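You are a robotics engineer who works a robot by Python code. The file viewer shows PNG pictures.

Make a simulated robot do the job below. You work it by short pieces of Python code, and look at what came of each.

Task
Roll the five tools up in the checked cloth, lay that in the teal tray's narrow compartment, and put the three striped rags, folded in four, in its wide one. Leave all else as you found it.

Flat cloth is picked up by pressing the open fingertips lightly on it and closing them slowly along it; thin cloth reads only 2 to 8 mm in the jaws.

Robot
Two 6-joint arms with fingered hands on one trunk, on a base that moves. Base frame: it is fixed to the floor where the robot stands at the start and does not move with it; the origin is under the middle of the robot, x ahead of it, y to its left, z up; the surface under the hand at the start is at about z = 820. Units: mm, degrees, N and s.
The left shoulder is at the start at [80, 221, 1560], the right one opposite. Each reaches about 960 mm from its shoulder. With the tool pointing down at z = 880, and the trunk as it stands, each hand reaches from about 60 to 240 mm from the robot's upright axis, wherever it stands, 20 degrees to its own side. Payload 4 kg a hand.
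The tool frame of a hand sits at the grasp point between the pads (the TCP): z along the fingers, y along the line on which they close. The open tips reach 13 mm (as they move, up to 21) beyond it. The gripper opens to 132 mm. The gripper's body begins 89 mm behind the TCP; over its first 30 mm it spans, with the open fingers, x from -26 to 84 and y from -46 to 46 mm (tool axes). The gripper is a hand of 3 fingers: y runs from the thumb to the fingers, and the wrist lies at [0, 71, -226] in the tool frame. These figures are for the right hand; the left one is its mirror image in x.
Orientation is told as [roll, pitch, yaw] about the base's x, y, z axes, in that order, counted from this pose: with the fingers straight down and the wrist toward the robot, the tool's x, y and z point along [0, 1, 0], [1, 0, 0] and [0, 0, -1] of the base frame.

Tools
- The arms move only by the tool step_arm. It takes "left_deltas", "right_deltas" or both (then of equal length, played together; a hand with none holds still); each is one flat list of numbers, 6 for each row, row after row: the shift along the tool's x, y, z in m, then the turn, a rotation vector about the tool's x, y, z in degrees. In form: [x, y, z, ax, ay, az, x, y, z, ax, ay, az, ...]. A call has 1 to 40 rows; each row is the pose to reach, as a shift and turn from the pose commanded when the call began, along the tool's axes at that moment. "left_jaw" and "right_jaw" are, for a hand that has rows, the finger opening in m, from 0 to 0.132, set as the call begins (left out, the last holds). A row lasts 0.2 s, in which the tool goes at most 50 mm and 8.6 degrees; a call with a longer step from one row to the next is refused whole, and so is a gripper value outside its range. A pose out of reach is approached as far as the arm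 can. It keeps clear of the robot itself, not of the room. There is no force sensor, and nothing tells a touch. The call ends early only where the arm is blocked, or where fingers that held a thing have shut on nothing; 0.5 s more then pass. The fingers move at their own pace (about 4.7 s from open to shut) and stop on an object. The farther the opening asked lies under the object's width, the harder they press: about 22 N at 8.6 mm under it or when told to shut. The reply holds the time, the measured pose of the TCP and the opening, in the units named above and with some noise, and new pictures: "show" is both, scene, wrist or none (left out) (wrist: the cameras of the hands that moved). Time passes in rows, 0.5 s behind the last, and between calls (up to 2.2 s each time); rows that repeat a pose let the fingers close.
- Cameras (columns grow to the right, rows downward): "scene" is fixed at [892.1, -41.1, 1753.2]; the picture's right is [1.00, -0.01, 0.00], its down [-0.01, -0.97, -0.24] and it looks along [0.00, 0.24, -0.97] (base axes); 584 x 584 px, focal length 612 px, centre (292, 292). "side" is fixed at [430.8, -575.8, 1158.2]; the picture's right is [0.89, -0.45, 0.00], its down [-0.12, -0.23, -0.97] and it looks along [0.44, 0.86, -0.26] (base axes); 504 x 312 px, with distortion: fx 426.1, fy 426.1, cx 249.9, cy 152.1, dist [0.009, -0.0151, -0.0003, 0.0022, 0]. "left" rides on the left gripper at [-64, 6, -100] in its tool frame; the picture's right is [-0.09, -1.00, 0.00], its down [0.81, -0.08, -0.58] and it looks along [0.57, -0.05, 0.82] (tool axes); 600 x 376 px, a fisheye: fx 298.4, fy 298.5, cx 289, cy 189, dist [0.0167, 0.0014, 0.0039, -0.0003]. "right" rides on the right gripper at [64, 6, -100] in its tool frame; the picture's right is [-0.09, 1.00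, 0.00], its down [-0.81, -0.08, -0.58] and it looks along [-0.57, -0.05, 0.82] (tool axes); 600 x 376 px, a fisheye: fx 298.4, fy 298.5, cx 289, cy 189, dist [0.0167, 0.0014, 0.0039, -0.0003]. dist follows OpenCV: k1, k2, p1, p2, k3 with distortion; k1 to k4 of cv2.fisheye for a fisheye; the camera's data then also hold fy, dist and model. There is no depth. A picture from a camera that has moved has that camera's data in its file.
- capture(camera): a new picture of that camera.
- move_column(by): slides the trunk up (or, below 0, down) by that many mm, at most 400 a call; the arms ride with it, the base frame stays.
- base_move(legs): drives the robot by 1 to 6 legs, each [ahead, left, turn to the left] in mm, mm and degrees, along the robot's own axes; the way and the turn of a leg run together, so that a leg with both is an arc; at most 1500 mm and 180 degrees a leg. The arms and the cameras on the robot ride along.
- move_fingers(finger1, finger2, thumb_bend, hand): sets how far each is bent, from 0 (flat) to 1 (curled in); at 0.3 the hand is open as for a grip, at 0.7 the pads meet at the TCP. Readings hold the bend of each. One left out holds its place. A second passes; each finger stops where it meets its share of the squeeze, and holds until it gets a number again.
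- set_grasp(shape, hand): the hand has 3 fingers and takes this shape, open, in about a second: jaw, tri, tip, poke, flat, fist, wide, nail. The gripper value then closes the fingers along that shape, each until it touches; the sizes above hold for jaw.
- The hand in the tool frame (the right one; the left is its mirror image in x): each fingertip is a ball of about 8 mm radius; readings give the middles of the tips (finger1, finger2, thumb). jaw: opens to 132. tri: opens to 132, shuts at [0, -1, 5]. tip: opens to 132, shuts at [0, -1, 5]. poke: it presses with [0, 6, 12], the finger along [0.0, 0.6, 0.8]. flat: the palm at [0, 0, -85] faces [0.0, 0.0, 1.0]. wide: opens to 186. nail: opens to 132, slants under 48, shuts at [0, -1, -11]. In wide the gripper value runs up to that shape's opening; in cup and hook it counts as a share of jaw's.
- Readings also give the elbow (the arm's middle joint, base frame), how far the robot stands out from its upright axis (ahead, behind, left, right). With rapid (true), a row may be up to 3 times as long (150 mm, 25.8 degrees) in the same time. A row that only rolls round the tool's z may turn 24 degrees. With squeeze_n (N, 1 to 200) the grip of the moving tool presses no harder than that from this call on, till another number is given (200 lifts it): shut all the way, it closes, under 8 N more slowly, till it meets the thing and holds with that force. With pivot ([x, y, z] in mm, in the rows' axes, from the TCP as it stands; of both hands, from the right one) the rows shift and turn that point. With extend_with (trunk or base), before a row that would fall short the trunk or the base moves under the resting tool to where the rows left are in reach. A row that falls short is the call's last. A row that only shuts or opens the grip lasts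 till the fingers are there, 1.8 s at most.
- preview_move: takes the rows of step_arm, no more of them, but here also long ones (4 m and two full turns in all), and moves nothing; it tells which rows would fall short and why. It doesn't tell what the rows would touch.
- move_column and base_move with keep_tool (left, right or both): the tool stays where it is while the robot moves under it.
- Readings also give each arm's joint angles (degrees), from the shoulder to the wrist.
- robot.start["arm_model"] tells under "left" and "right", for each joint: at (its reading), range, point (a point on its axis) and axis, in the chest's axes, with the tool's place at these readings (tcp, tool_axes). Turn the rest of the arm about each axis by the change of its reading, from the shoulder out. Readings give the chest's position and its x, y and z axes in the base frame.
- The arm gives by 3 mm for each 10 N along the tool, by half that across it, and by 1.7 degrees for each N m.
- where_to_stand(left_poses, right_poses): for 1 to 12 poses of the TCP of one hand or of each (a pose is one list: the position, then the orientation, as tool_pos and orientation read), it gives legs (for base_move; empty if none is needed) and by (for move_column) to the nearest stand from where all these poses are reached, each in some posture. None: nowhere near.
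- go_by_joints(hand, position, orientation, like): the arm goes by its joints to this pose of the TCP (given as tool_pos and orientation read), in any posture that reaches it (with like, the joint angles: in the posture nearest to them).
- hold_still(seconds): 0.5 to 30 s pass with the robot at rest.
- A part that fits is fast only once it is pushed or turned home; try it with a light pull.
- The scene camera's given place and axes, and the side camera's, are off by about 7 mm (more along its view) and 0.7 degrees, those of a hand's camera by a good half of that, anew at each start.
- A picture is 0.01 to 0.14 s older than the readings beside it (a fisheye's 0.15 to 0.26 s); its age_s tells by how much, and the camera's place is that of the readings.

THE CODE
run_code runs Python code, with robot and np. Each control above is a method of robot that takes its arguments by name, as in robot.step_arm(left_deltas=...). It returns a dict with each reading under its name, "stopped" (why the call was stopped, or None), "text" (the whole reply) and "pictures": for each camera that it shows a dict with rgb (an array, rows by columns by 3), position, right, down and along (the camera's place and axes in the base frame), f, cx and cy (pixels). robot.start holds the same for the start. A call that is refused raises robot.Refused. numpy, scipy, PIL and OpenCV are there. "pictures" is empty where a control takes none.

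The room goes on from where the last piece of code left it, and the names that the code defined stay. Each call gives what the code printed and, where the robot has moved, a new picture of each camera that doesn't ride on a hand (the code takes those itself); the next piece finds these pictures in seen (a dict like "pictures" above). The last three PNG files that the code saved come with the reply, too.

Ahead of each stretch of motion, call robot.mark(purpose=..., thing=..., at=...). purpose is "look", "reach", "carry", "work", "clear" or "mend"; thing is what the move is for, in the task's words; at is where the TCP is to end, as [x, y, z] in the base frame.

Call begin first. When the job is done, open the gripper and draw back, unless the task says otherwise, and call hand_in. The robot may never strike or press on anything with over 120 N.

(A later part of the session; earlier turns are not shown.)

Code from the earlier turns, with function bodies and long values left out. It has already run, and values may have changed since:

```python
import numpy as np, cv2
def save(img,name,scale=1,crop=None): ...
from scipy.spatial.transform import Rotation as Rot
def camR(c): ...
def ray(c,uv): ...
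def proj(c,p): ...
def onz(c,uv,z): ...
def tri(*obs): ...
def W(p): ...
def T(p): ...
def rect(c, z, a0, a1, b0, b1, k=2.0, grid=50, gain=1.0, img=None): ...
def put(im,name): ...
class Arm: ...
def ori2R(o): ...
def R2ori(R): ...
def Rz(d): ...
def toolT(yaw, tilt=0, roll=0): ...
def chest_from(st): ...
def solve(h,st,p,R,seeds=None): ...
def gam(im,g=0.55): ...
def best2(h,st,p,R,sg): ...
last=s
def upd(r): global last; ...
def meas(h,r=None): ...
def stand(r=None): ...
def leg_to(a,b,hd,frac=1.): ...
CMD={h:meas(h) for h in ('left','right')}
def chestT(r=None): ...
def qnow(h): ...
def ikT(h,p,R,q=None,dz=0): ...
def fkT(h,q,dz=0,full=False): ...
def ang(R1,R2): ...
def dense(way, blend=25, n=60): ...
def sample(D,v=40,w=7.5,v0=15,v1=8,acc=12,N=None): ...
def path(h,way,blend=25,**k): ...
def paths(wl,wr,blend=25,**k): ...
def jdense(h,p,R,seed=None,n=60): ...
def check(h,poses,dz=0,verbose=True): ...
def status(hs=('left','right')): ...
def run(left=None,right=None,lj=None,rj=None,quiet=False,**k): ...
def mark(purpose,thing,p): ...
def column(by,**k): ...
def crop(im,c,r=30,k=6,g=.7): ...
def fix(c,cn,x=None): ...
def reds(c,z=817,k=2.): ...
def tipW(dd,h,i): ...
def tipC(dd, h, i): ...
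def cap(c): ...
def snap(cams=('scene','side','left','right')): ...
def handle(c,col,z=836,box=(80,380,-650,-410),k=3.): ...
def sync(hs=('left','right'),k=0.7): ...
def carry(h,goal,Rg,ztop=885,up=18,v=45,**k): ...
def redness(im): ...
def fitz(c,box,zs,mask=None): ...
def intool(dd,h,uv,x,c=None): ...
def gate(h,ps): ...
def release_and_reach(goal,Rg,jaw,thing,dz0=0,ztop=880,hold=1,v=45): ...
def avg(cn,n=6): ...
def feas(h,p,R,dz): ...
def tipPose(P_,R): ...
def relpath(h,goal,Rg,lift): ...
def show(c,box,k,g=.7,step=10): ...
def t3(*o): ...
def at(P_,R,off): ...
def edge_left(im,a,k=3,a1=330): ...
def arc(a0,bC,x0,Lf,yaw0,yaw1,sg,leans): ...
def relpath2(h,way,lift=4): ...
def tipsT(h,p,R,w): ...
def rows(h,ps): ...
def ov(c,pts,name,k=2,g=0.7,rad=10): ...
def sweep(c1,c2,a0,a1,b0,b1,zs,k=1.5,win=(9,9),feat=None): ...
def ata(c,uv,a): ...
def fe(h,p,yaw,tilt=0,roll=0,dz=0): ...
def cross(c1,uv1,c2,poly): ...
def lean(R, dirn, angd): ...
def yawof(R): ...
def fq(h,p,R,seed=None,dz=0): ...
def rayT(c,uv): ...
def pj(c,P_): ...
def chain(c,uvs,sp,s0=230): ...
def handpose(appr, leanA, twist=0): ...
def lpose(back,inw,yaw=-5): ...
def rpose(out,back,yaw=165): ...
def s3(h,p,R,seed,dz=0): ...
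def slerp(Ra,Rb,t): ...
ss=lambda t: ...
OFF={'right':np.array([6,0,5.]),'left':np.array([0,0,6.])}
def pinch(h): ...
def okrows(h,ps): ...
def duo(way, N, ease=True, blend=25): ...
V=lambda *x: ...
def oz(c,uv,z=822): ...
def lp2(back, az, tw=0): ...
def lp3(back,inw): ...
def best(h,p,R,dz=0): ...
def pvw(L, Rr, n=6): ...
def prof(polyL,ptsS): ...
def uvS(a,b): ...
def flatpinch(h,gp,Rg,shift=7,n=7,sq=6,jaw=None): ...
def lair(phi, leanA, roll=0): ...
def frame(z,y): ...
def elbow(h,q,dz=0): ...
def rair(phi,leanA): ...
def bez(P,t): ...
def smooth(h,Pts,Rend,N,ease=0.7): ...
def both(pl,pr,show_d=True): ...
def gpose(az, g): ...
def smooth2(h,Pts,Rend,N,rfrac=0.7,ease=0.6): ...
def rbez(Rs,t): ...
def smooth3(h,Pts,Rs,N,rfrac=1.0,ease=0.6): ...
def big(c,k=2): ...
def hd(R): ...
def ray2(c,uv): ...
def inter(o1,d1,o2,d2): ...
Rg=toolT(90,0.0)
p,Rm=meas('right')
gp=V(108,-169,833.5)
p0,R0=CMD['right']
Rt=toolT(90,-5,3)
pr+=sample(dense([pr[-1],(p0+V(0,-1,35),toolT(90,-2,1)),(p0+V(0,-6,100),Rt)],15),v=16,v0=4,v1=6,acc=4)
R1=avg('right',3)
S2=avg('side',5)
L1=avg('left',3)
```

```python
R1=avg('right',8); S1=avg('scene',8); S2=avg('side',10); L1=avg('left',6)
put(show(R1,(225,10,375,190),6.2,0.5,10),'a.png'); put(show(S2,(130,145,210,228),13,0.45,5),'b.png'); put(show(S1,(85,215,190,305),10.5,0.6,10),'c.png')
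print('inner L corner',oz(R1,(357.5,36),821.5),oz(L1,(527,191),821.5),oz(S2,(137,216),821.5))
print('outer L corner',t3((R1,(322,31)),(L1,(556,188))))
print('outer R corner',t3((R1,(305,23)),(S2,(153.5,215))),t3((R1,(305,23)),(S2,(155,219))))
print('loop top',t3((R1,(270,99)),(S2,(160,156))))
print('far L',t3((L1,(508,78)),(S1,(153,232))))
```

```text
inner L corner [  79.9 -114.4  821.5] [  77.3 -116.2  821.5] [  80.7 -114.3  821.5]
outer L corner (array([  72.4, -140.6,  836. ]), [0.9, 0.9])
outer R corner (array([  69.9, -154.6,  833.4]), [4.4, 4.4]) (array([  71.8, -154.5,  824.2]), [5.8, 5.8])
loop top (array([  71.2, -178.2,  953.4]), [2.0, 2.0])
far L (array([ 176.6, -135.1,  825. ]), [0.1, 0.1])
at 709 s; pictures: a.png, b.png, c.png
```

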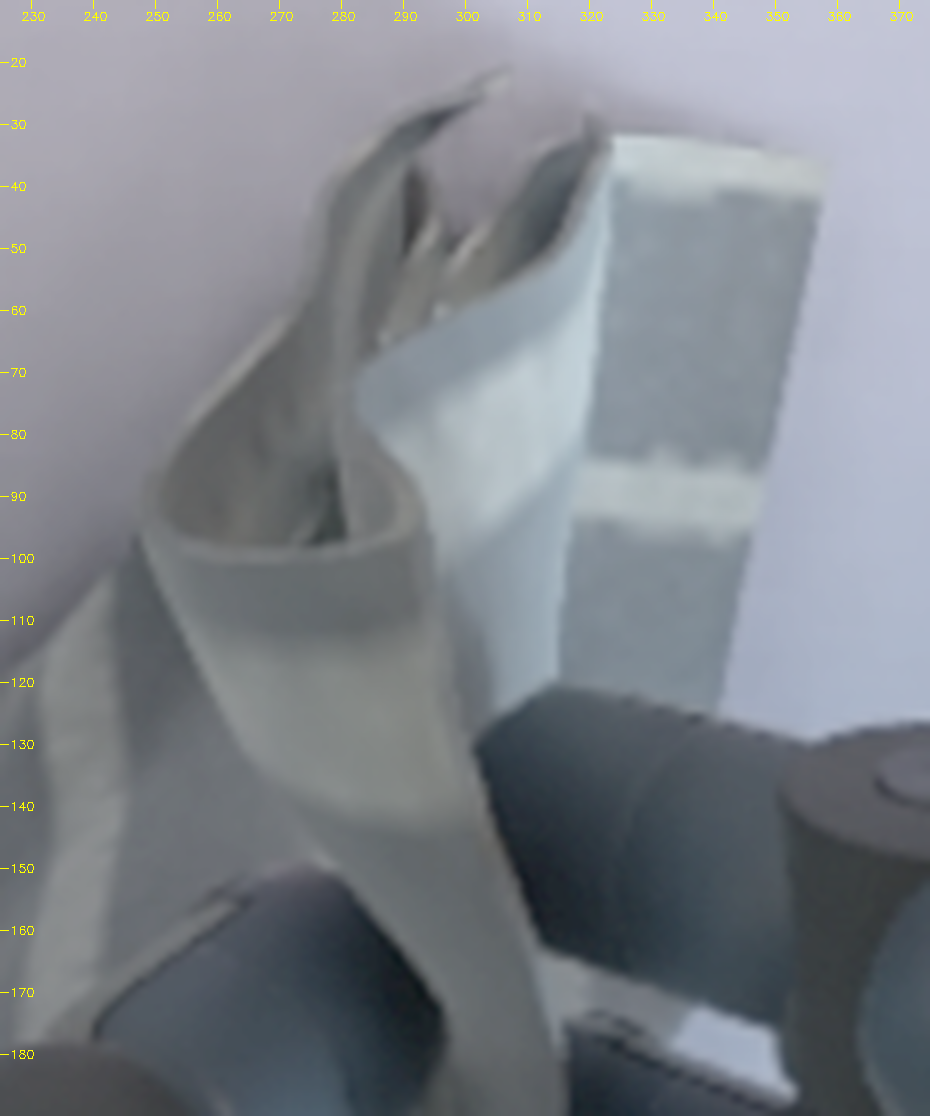

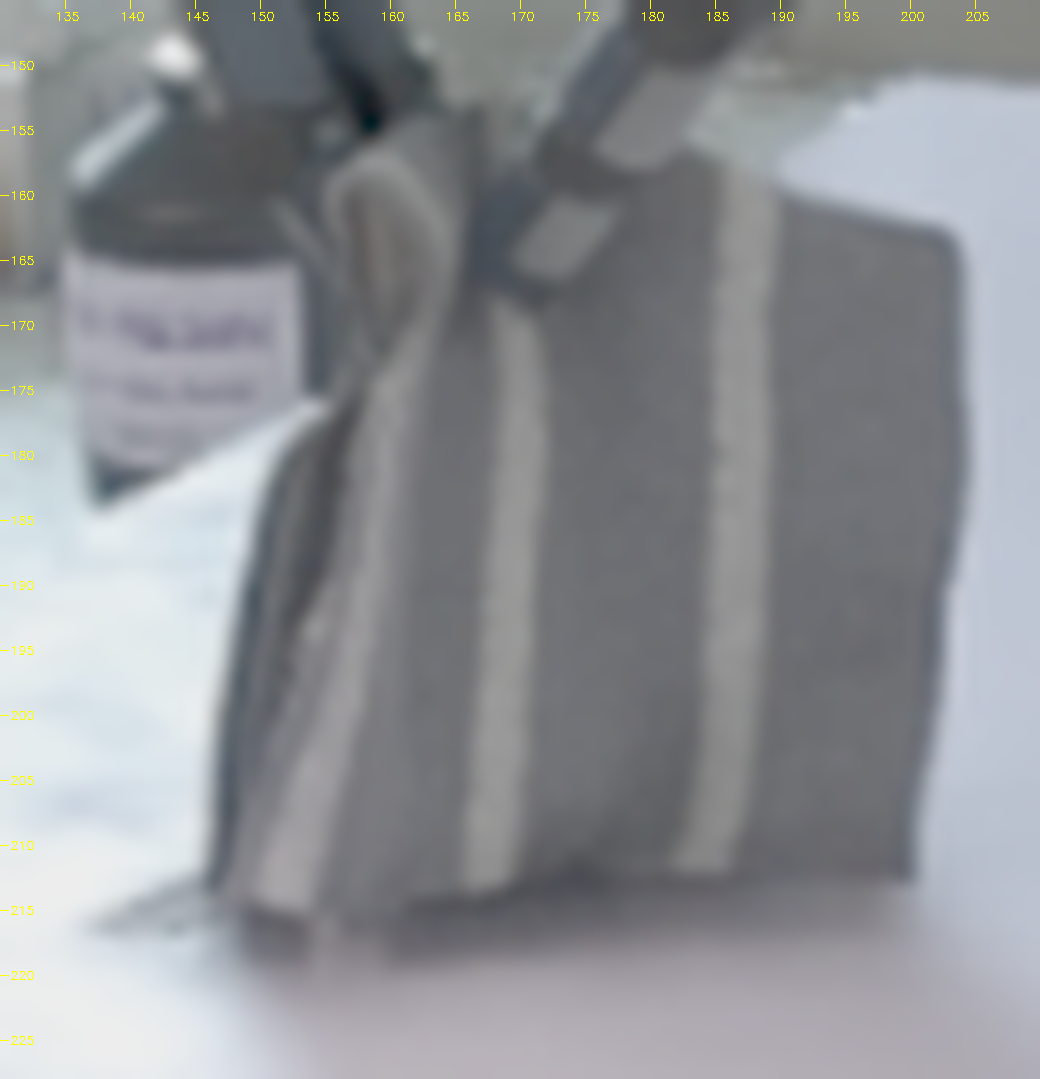

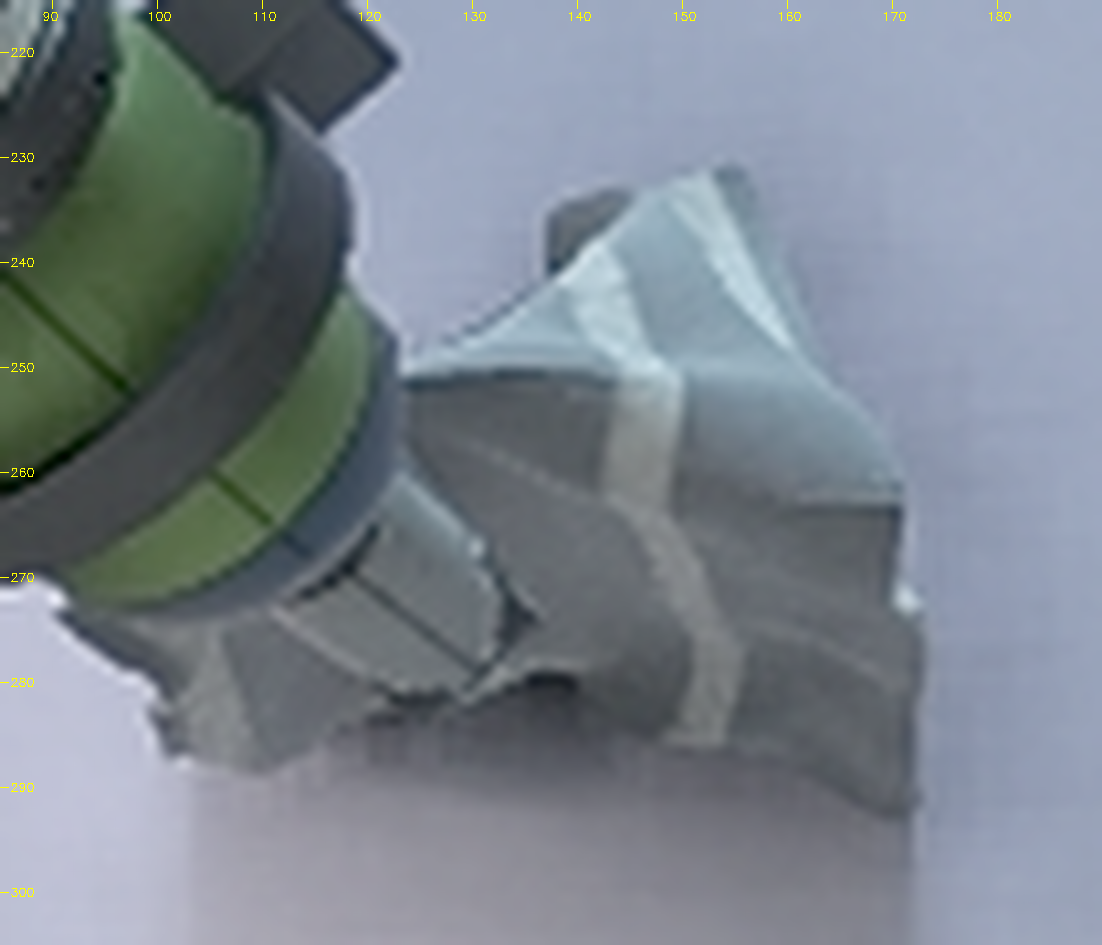

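```python
print(T(R1['position']))
for uv in ((302,48),(296,60),(294,47),(287,65),(292,40),(275,95),(278,88)):
    print(uv,[(z,oz(R1,uv,z)[:2],pj(S2,oz(R1,uv,z)).round(1)) for z in (823,850,880,910)])
for uv in ((154,193),(154.5,217),(159,219),(156,178)):
    print(uv,[ata(S2,uv,a_) for a_ in (75,90,105)])
g=cv2.cvtColor(S2['rgb'],cv2.COLOR_RGB2GRAY).astype(float)[150:225,135:180]
g=np.clip((g-20)/(110-20),0,1)*255
put(cv2.resize(g.astype(np.uint8),None,fx=14,fy=14,interpolation=cv2.INTER_LANCZOS4),'a.png')
g=cv2.cvtColor(R1['rgb'],cv2.COLOR_RGB2GRAY).astype(float)[15:115,240:335]
g=np.clip((g-20)/(130-20),0,1)*255
put(cv2.resize(g.astype(np.uint8),None,fx=11,fy=11,interpolation=cv2.INTER_LANCZOS4),'b.png')
put(show(L1,(490,50,600,215),6.5,0.6,10),'c.png')
```

```text
[  44.8 -176.1 1020.1]
(302, 48) [(823, array([  85.5, -152.6]), array([154.9, 216.9])), (850, array([  79.9, -155.8]), array([154. , 205.4])), (880, array([  73.7, -159.4]), array([153.1, 192.1])), (910, array([  67.5, -163. ]), array([152.1, 178.3]))]
(296, 60) [(823, array([  93.4, -157.2]), array([159. , 215.8])), (850, array([  86.7, -159.8]), array([157.7, 204.4])), (880, array([  79.3, -162.6]), array([156.1, 191.3])), (910, array([  71.9, -165.5]), array([154.5, 177.8]))]
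(294, 47) [(823, array([  84.3, -157.7]), array([156.8, 217.5])), (850, array([  78.9, -160.3]), array([155.8, 205.8])), (880, array([  72.9, -163.1]), array([154.5, 192.4])), (910, array([  66.9, -165.9]), array([153.2, 178.6]))]
(287, 65) [(823, array([  96.2, -163.4]), array([162.5, 215.6])), (850, array([  89.2, -165.1]), array([160.7, 204.3])), (880, array([  81.3, -167.1]), array([158.7, 191.3])), (910, array([  73.5, -169. ]), array([156.5, 177.7]))]
(292, 40) [(823, array([  79.5, -158.6]), array([155.9, 218.5])), (850, array([  74.7, -161. ]), array([154.9, 206.6])), (880, array([  69.4, -163.7]), array([153.8, 193.1])), (910, array([  64.2, -166.4]), array([152.7, 179. ]))]
(275, 95) [(823, array([ 116.7, -173.6]), array([172.1, 212.6])), (850, array([ 106.8, -174. ]), array([169.2, 201.8])), (880, array([  95.9, -174.4]), array([165.8, 189.3])), (910, array([  84.9, -174.7]), array([162.3, 176.3]))]
(278, 88) [(823, array([ 111.8, -171. ]), array([169.7, 213.3])), (850, array([ 102.6, -171.7]), array([167.1, 202.4])), (880, array([  92.4, -172.5]), array([164.1, 189.8])), (910, array([  82.2, -173.3]), array([160.9, 176.6]))]
(154, 193) [array([  75., -160.,  878.]), array([  90., -151.,  872.]), array([ 105., -141.,  865.])]
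(154.5, 217) [array([  75., -158.,  828.]), array([  90., -149.,  820.]), array([ 105., -139.,  813.])]
(159, 219) [array([  75., -168.,  825.]), array([  90., -159.,  818.]), array([ 105., -149.,  810.])]
(156, 178) [array([  75., -167.,  909.]), array([  90., -157.,  903.]), array([ 105., -148.,  898.])]
at 709 s; pictures: a.png, b.png, c.png
```

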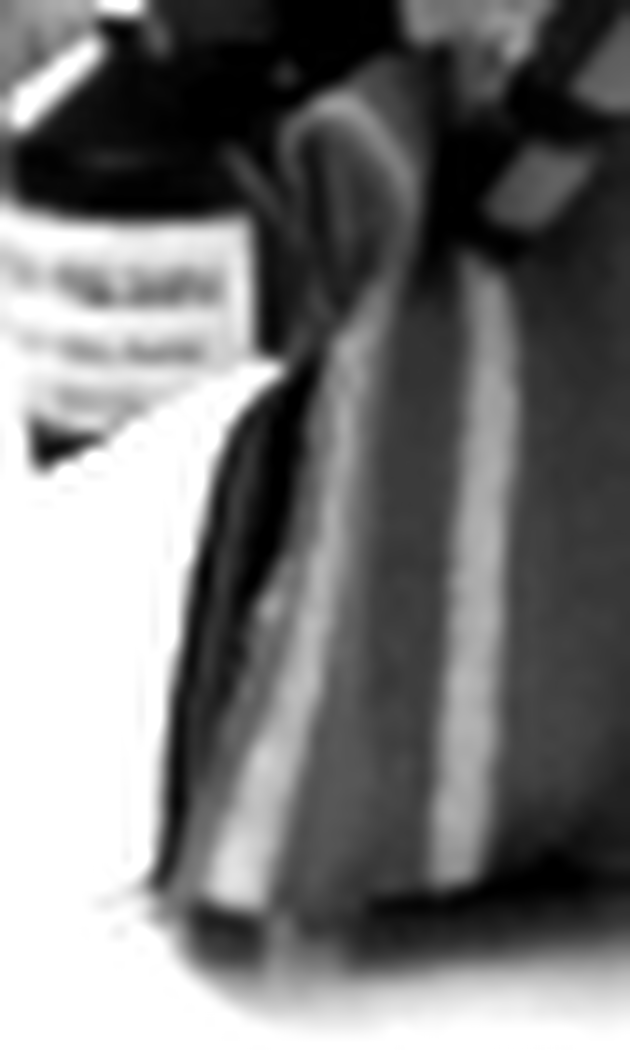

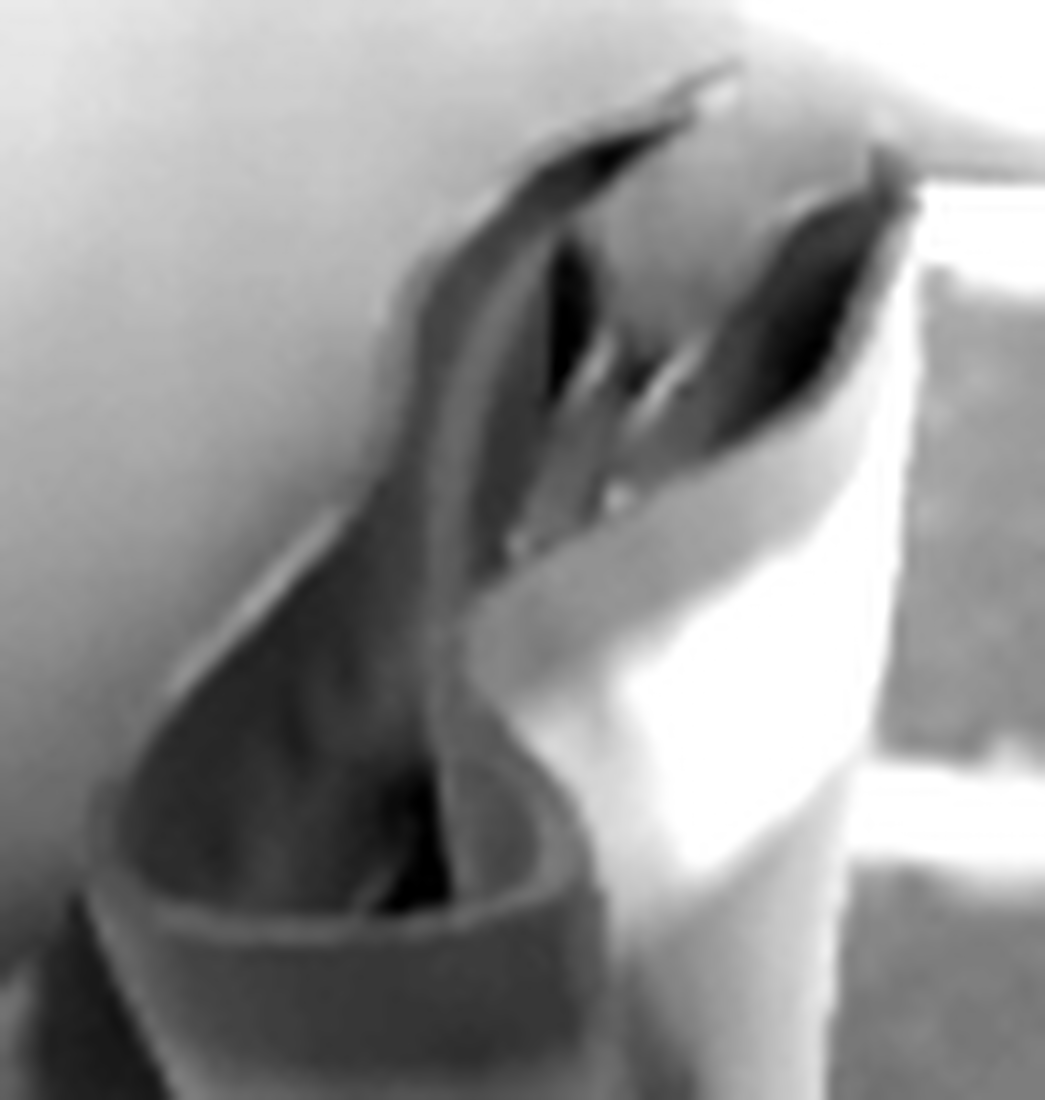

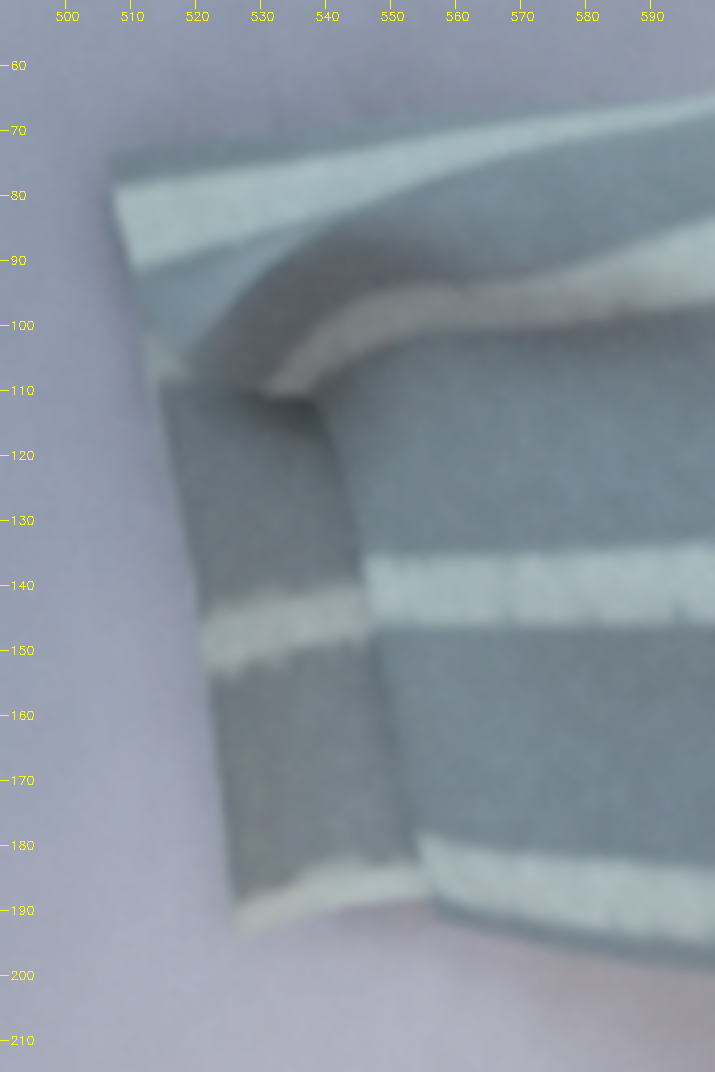

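```python
Rc=toolT(90,-12,4)
pr=path('right',[(V(110,-200,957),toolT(90,-8,4)),(V(112,-345,957),Rc)],blend=25,v=20,w=5,v0=6,v1=3,acc=4); gate('right',pr)
mark('carry','grey striped rag',V(108,-525,850))
r=run(right=pr)
R1=avg('right',5); S1=avg('scene',5); S2=avg('side',8)
ov(R1,[],'a.png'); put(show(S1,(130,290,260,420),8,0.7,10),'b.png'); put(show(S2,(205,130,305,250),9,0.5,10),'c.png')
```

```text
right rows 13 min margin 15 err 0.0 q end [  6.  -7. 102. -27. -86. -99.] elbow min 95 j6 -100..-86
right pos [ 112.4 -344.1  956.9] err [ 0.4  0.9 -0.1] ang err 0.3 w 0.0 tips [[11.6, 10.8, 5.8], [-11.9, 10.5, 6.2], [0.2, -7.7, 5.1]] q [  6.  -8. 103. -27. -86. -99.]
t 712.4 stopped None chest z 1576.2
wall 12
at 713 s; pictures: scene, side, a.png, b.png, c.png
```

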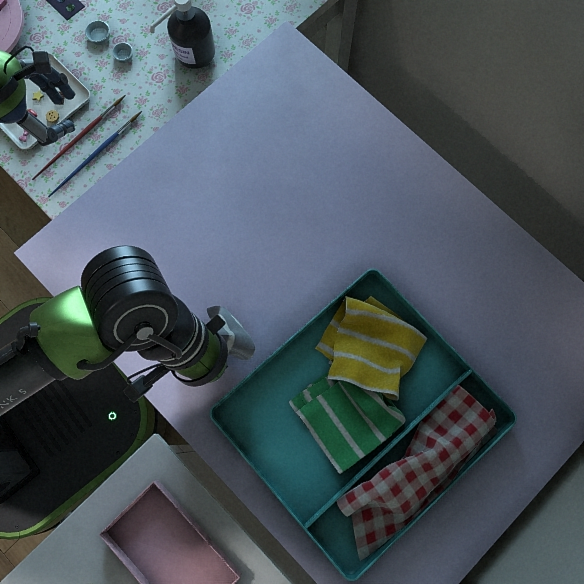

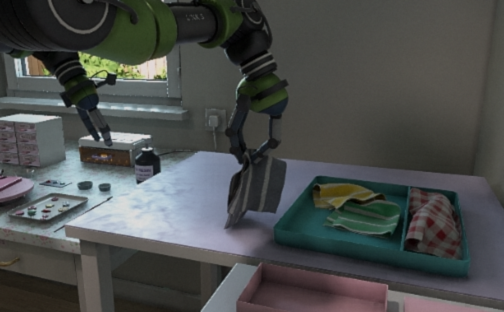

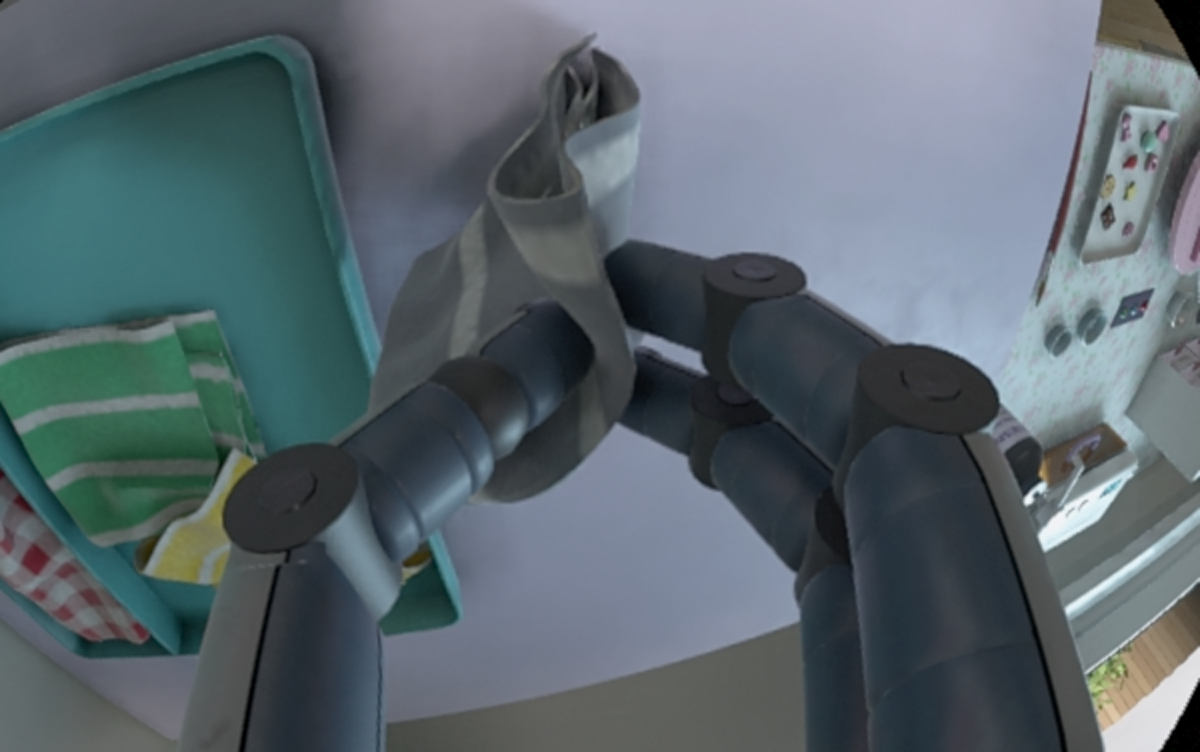

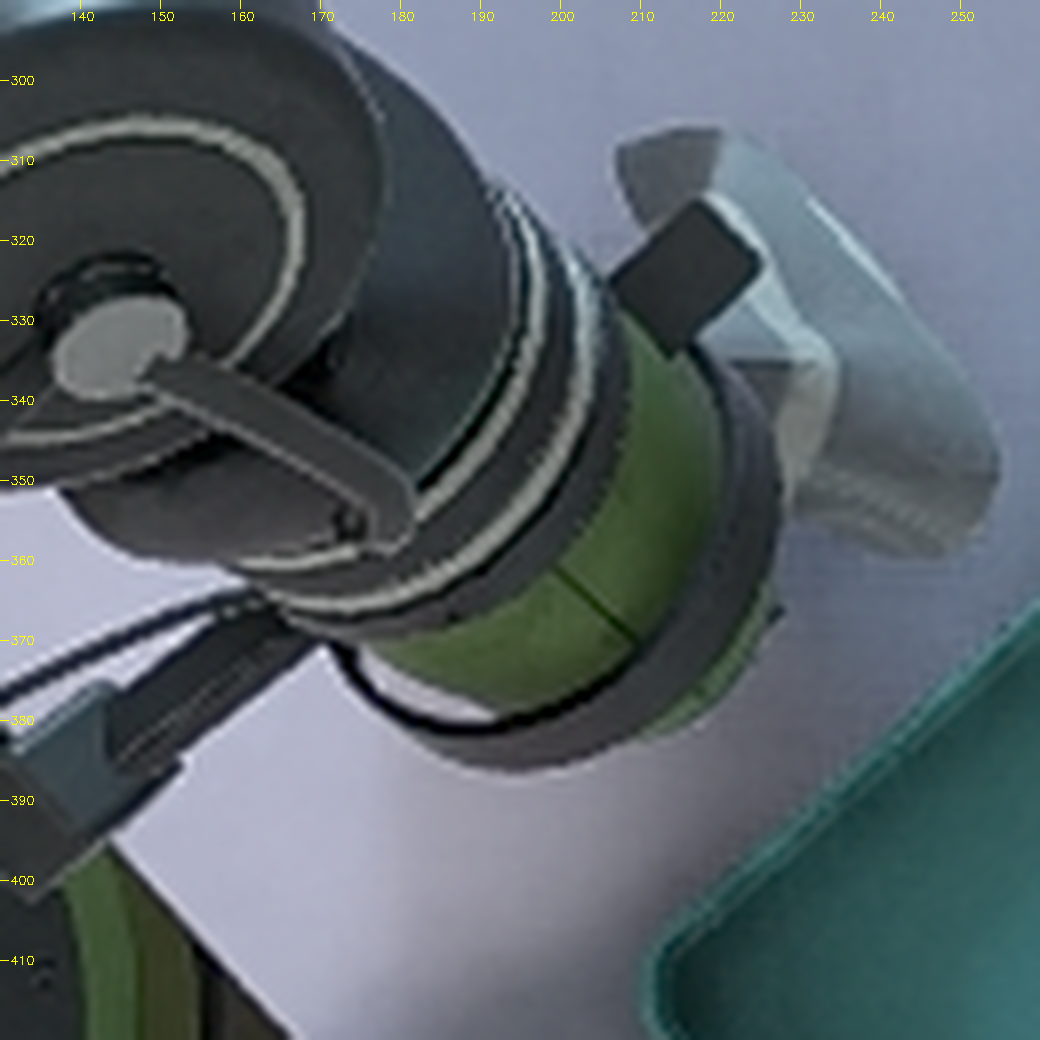

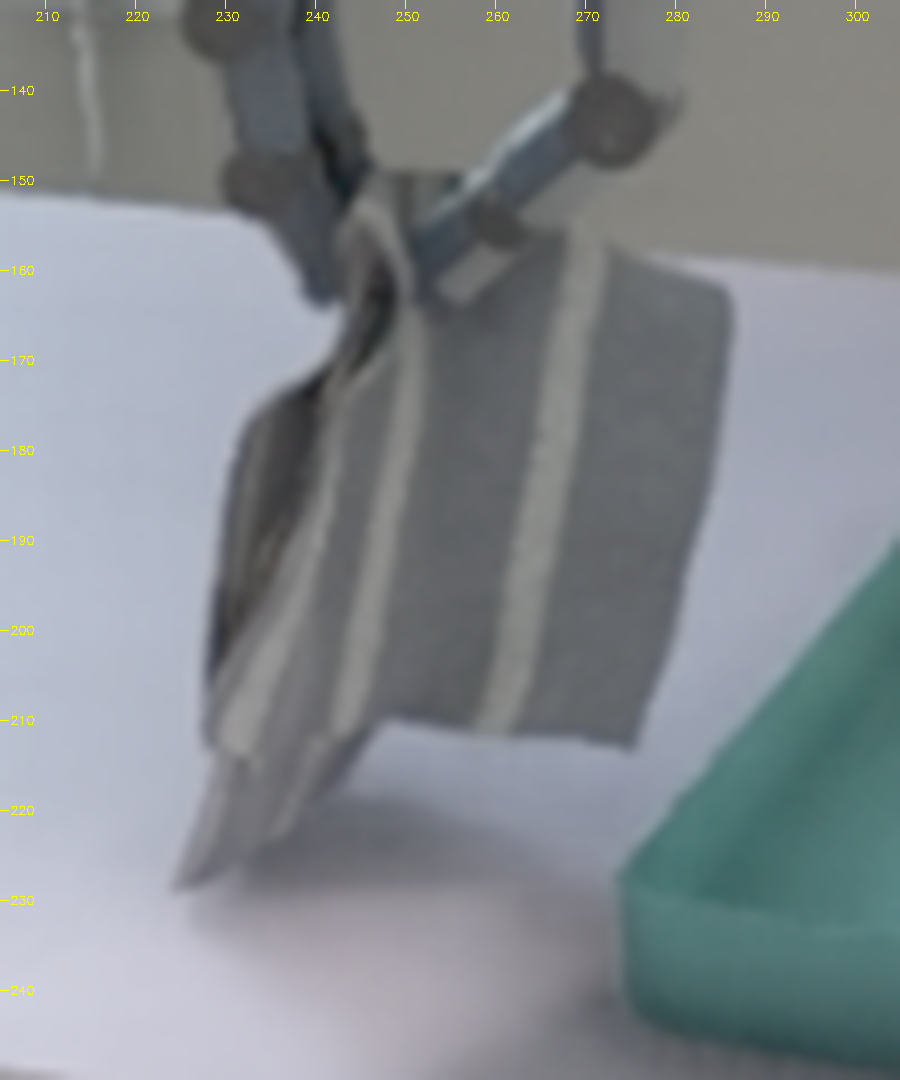

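```python
print('ridge far',t3((S2,(285.5,163)),(S1,(253,353))))
print('R far bottom',[ata(S2,(275.5,213),a_) for a_ in (150,165,180)],t3((S2,(275.5,213)),(R1,(207,130))))
print('loop near',t3((S2,(246,152)),(R1,(270,99))))
print('R near bottom',t3((S2,(231,213)),(R1,(297,18))))
print('L far',[oz(S1,(220,306),z_) for z_ in (850,880,910)],[oz(S1,(207,310),z_) for z_ in (850,880,910)])
put(rect(S1,826,20,400,-720,-380,2.8,20,1.4),'a.png'); put(rect(R1,826,20,300,-660,-380,3.6,20,1.3),'b.png'); put(rect(S1,850,20,400,-720,-380,2.8,20,1.4),'c.png')
```

```text
ridge far (array([ 151.7, -400.4,  940. ]), [0.6, 0.6])
R far bottom [array([ 150., -382.,  838.]), array([ 165., -378.,  832.]), array([ 180., -374.,  825.])] (array([ 143.5, -383.5,  840.4]), [0.8, 0.8])
loop near (array([  73.9, -349.4,  975.7]), [0.0, 0.0])
R near bottom (array([  71.8, -317.4,  860.3]), [3.6, 3.6])
L far [array([ 169.6, -302.6,  850. ]), array([ 167.6, -309.8,  880. ]), array([ 165.6, -317.1,  910. ])] [array([ 151.6, -293.6,  850. ]), array([ 150.2, -301.2,  880. ]), array([ 148.8, -308.7,  910. ])]
at 713 s; pictures: a.png, b.png, c.png
```

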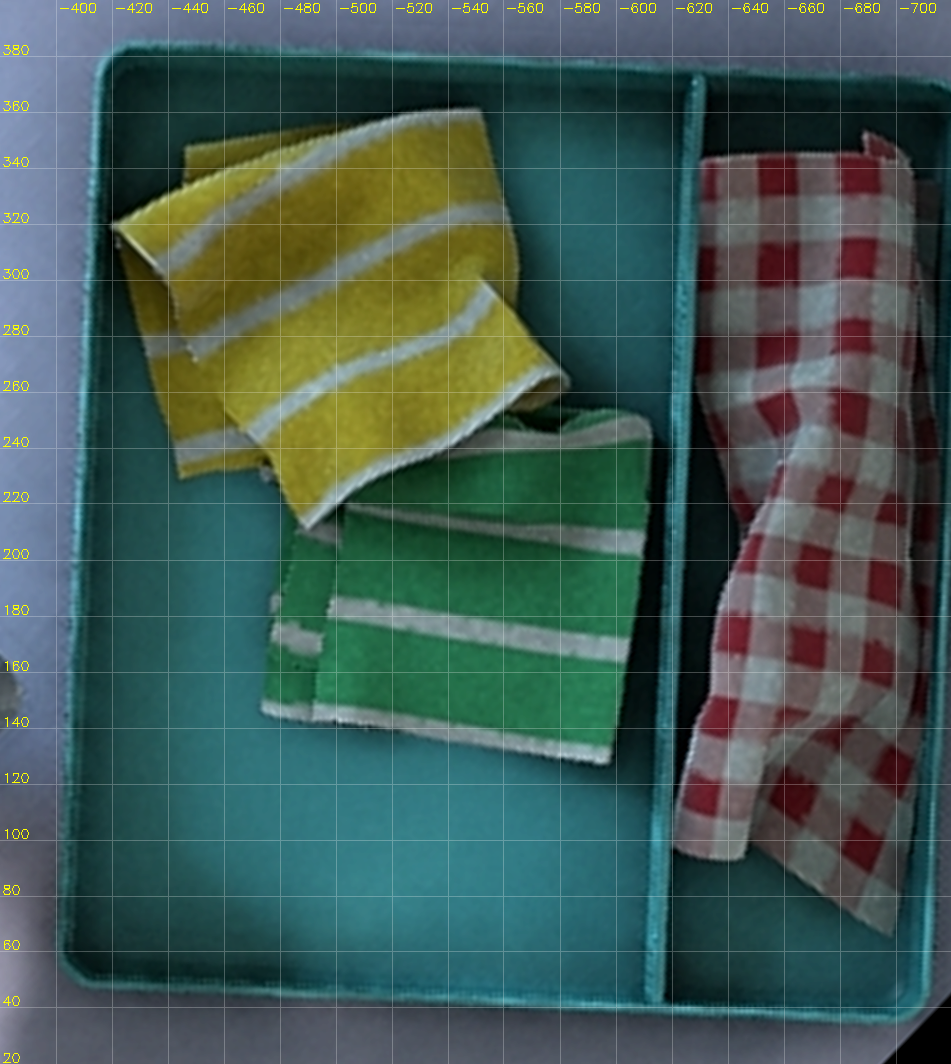

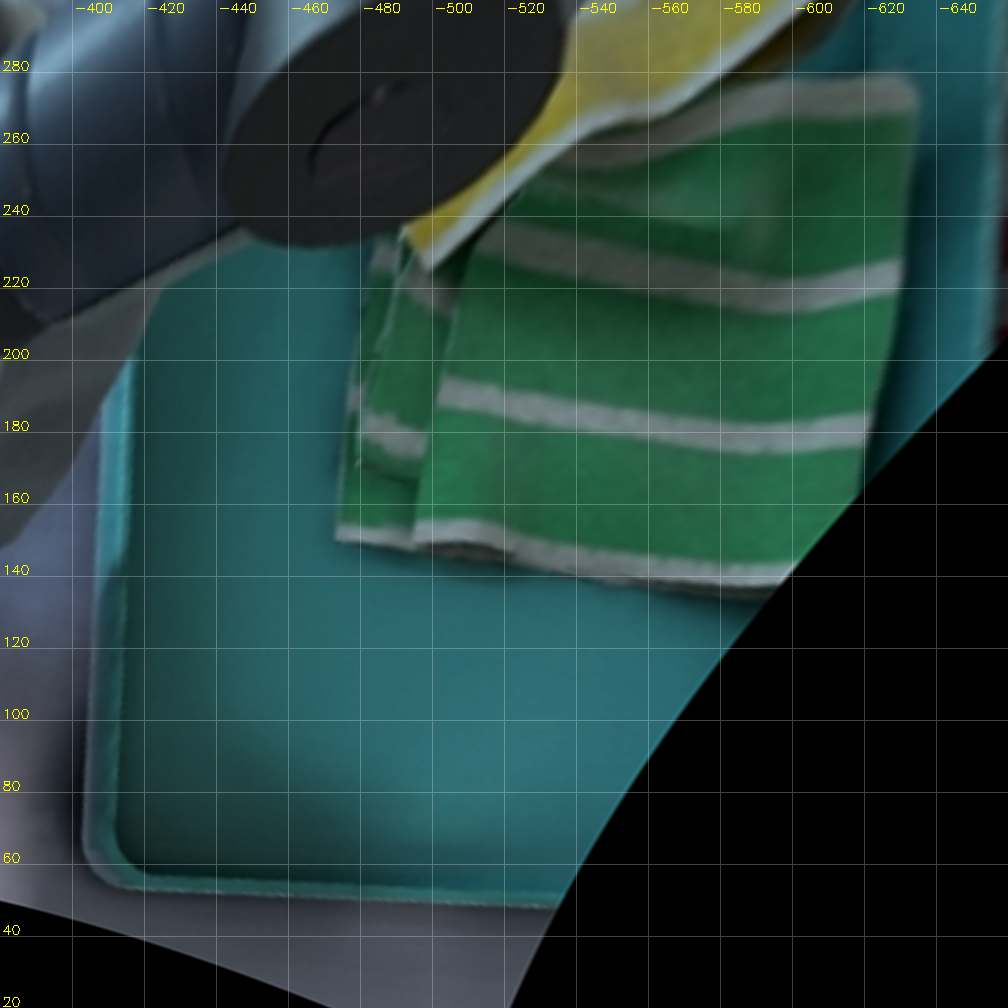

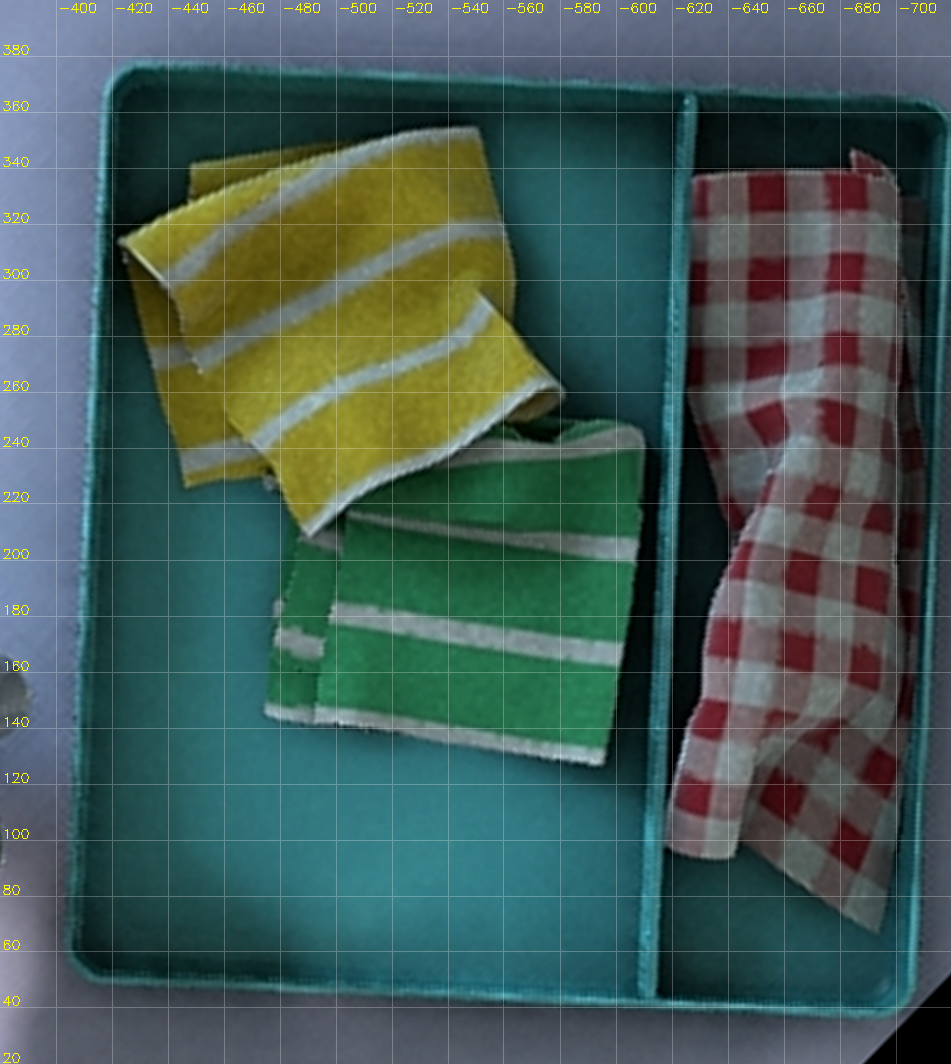

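```python
OFF['right']=V(0,1,5)
Ra=toolT(88,-20,3); Rb=toolT(86,-24,0); Re=toolT(84,-26,0)
way=[at(V(120,-350,938),Ra,OFF['right']),at(V(123,-378,908),Rb,OFF['right']),at(V(119,-432,902),Rb,OFF['right']),at(V(112,-478,893),Rb,OFF['right']),at(V(106,-516,872),Re,OFF['right']),at(V(103,-542,849),Re,OFF['right'])]
pr=path('right',way,blend=18,v=15,w=4,v0=6,v1=4,acc=4); gate('right',pr)
t=robot.preview_move(right_deltas=rows('right',pr))['text'].split('\n')[0]; print(t)
if t.startswith('every'):
    mark('carry','grey striped rag',pr[-1][0])
    r=run(right=pr)
    R1=avg('right',4); S1=avg('scene',4); S2=avg('side',6)
    ov(R1,[],'a.png'); put(rect(S1,828,30,280,-640,-390,4,20,1.3),'b.png'); put(show(S2,(265,150,425,260),7,0.6,10),'c.png')
```

```text
right rows 19 min margin 29 err 0.0 q end [  39.   18.   54.  -12.  -63. -123.] elbow min 54 j6 -86..-63
every row is in reach
right pos [ 102.9 -544.4  851.3] err [ 0.2  0.7 -1.8] ang err 0.2 w 0.0 tips [[11.6, 10.8, 5.8], [-11.9, 10.5, 6.2], [-0.1, -6.0, 4.4]] q [  39.   17.   54.  -12.  -64. -124.]
t 717.4 stopped None chest z 1576.2
wall 24
at 717 s; pictures: scene, side, a.png, b.png, c.png
```

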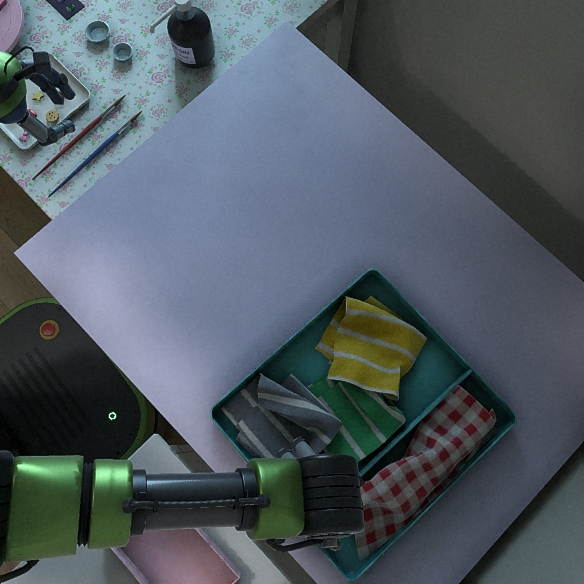

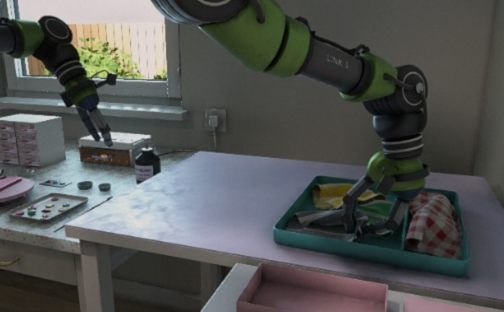

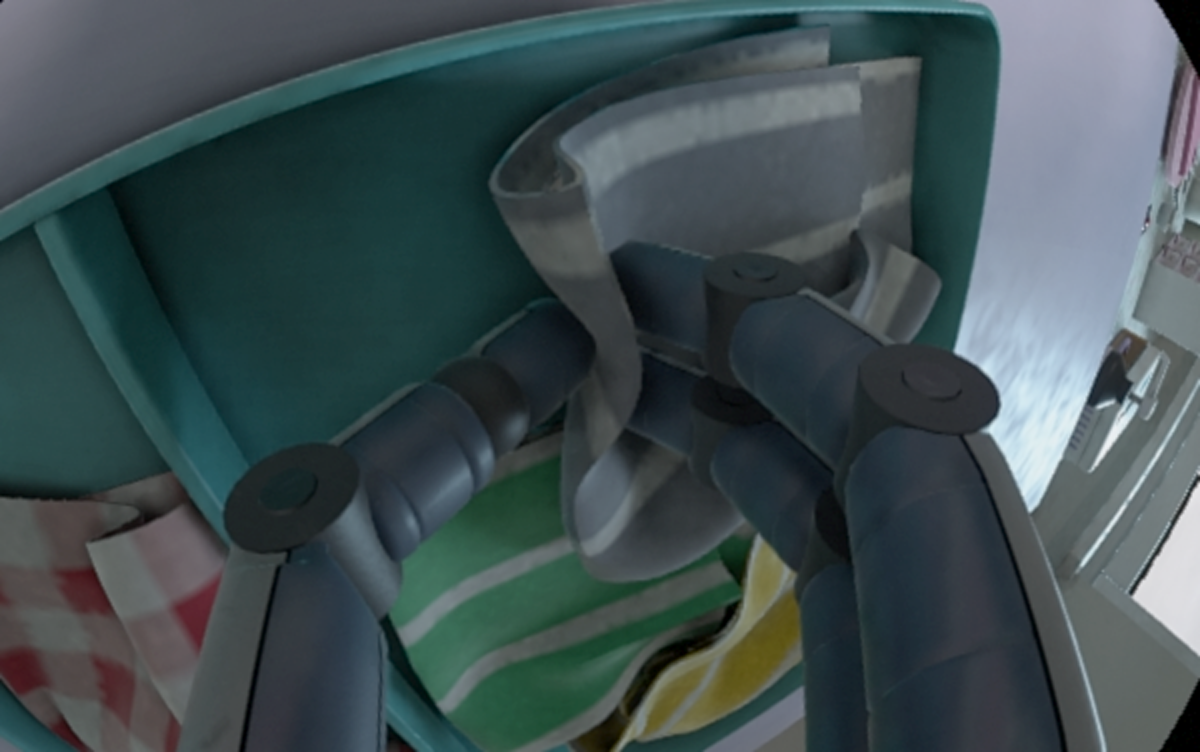

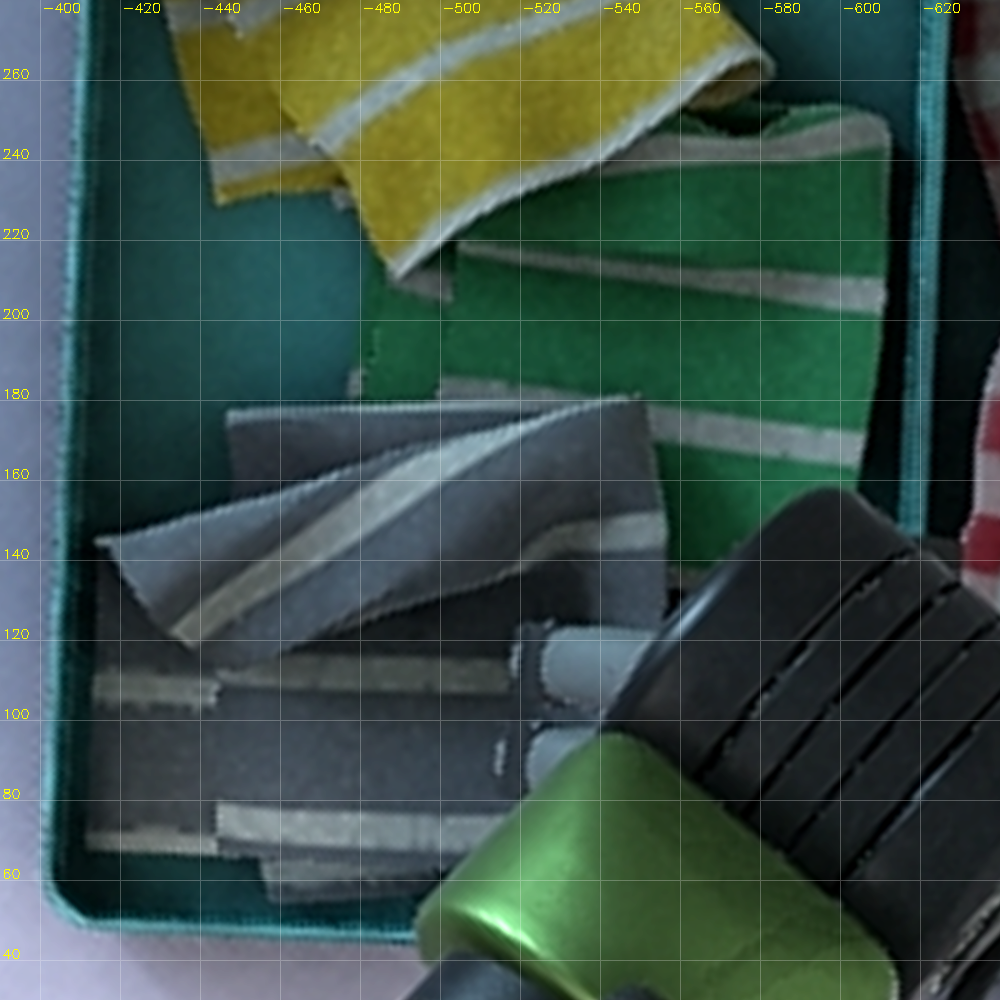

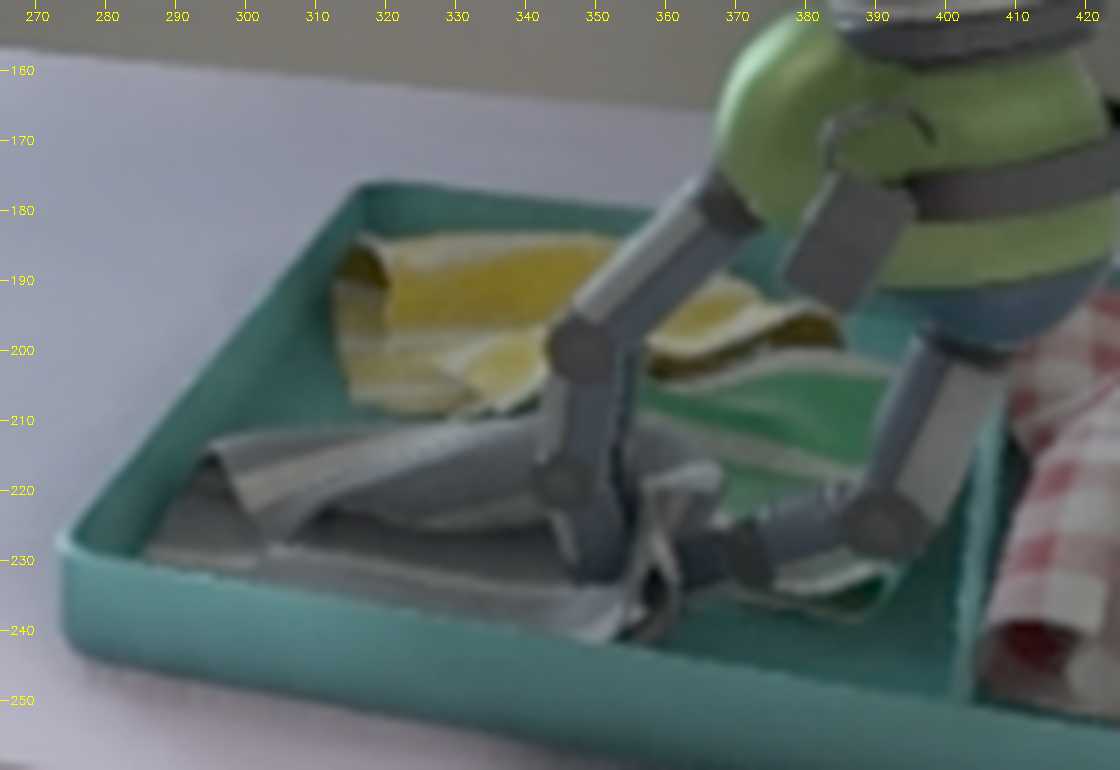

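```python
p0,R0=CMD['right']
pr=[(p0+V(0,-d_,z_),toolT(84,tl,0)) for d_,z_,tl in ((0,-1,-25),(1,-3,-22),(4,-5,-18),(10,-7,-13),(17,-8,-8),(24,-8,-4),(29,-6,-2),(32,3,-2))]
print(p0)
for p_,R_ in pr[-4:]: print([(p_+R_@V(*o)).round(0) for o in ((0,-19,4),(0,-38,-18),(0,19,5))])
pr+=sample(dense([pr[-1],(p0+V(0,-33,42),toolT(85,-2,0)),(V(96,-520,905),toolT(88,-2,2)),(V(88,-462,888),toolT(90,0,0))],20),v=20,w=6,v0=10,v1=6,acc=5); gate('right',pr)
print(okrows('right',pr))
t=robot.preview_move(right_deltas=rows('right',pr))['text'].split('\n')[0]; print(t)
if t.startswith('every'):
    mark('clear','grey striped rag',pr[-1][0])
    r=run(right=pr,rj=22)
    R1=avg('right',4); S1=avg('scene',4); S2=avg('side',6)
    ov(R1,[],'a.png'); put(rect(R1,828,30,280,-640,-390,4,20,1.3),'b.png'); put(show(S2,(265,150,425,260),7,0.6,10),'c.png')
```

```text
[ 102.7 -545.1  853.1]
[array([ 101., -580.,  838.]), array([  98., -602.,  858.]), array([ 105., -543.,  843.])]
[array([ 101., -588.,  840.]), array([  99., -608.,  860.]), array([ 105., -550.,  841.])]
[array([ 101., -593.,  842.]), array([  99., -612.,  864.]), array([ 105., -555.,  843.])]
[array([ 101., -596.,  851.]), array([  99., -615.,  873.]), array([ 105., -558.,  852.])]
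right rows 18 min margin 45 err 0.0 q end [  17.   -3.   85.  -40.  -70. -102.] elbow min 55 j6 -70..-57
(np.float64(19.9), np.float64(5.0))
every row is in reach
right pos [  88.4 -459.9  887.7] err [ 0.4  2.1 -0.3] ang err 0.4 w 23.5 tips [[12.1, 19.0, 5.2], [-12.3, 19.0, 5.0], [0.0, -21.3, 3.5]] q [  17.   -4.   86.  -39.  -69. -102.]
t 721.6 stopped None chest z 1576.2
wall 15
at 722 s; pictures: scene, side, a.png, b.png, c.png
```

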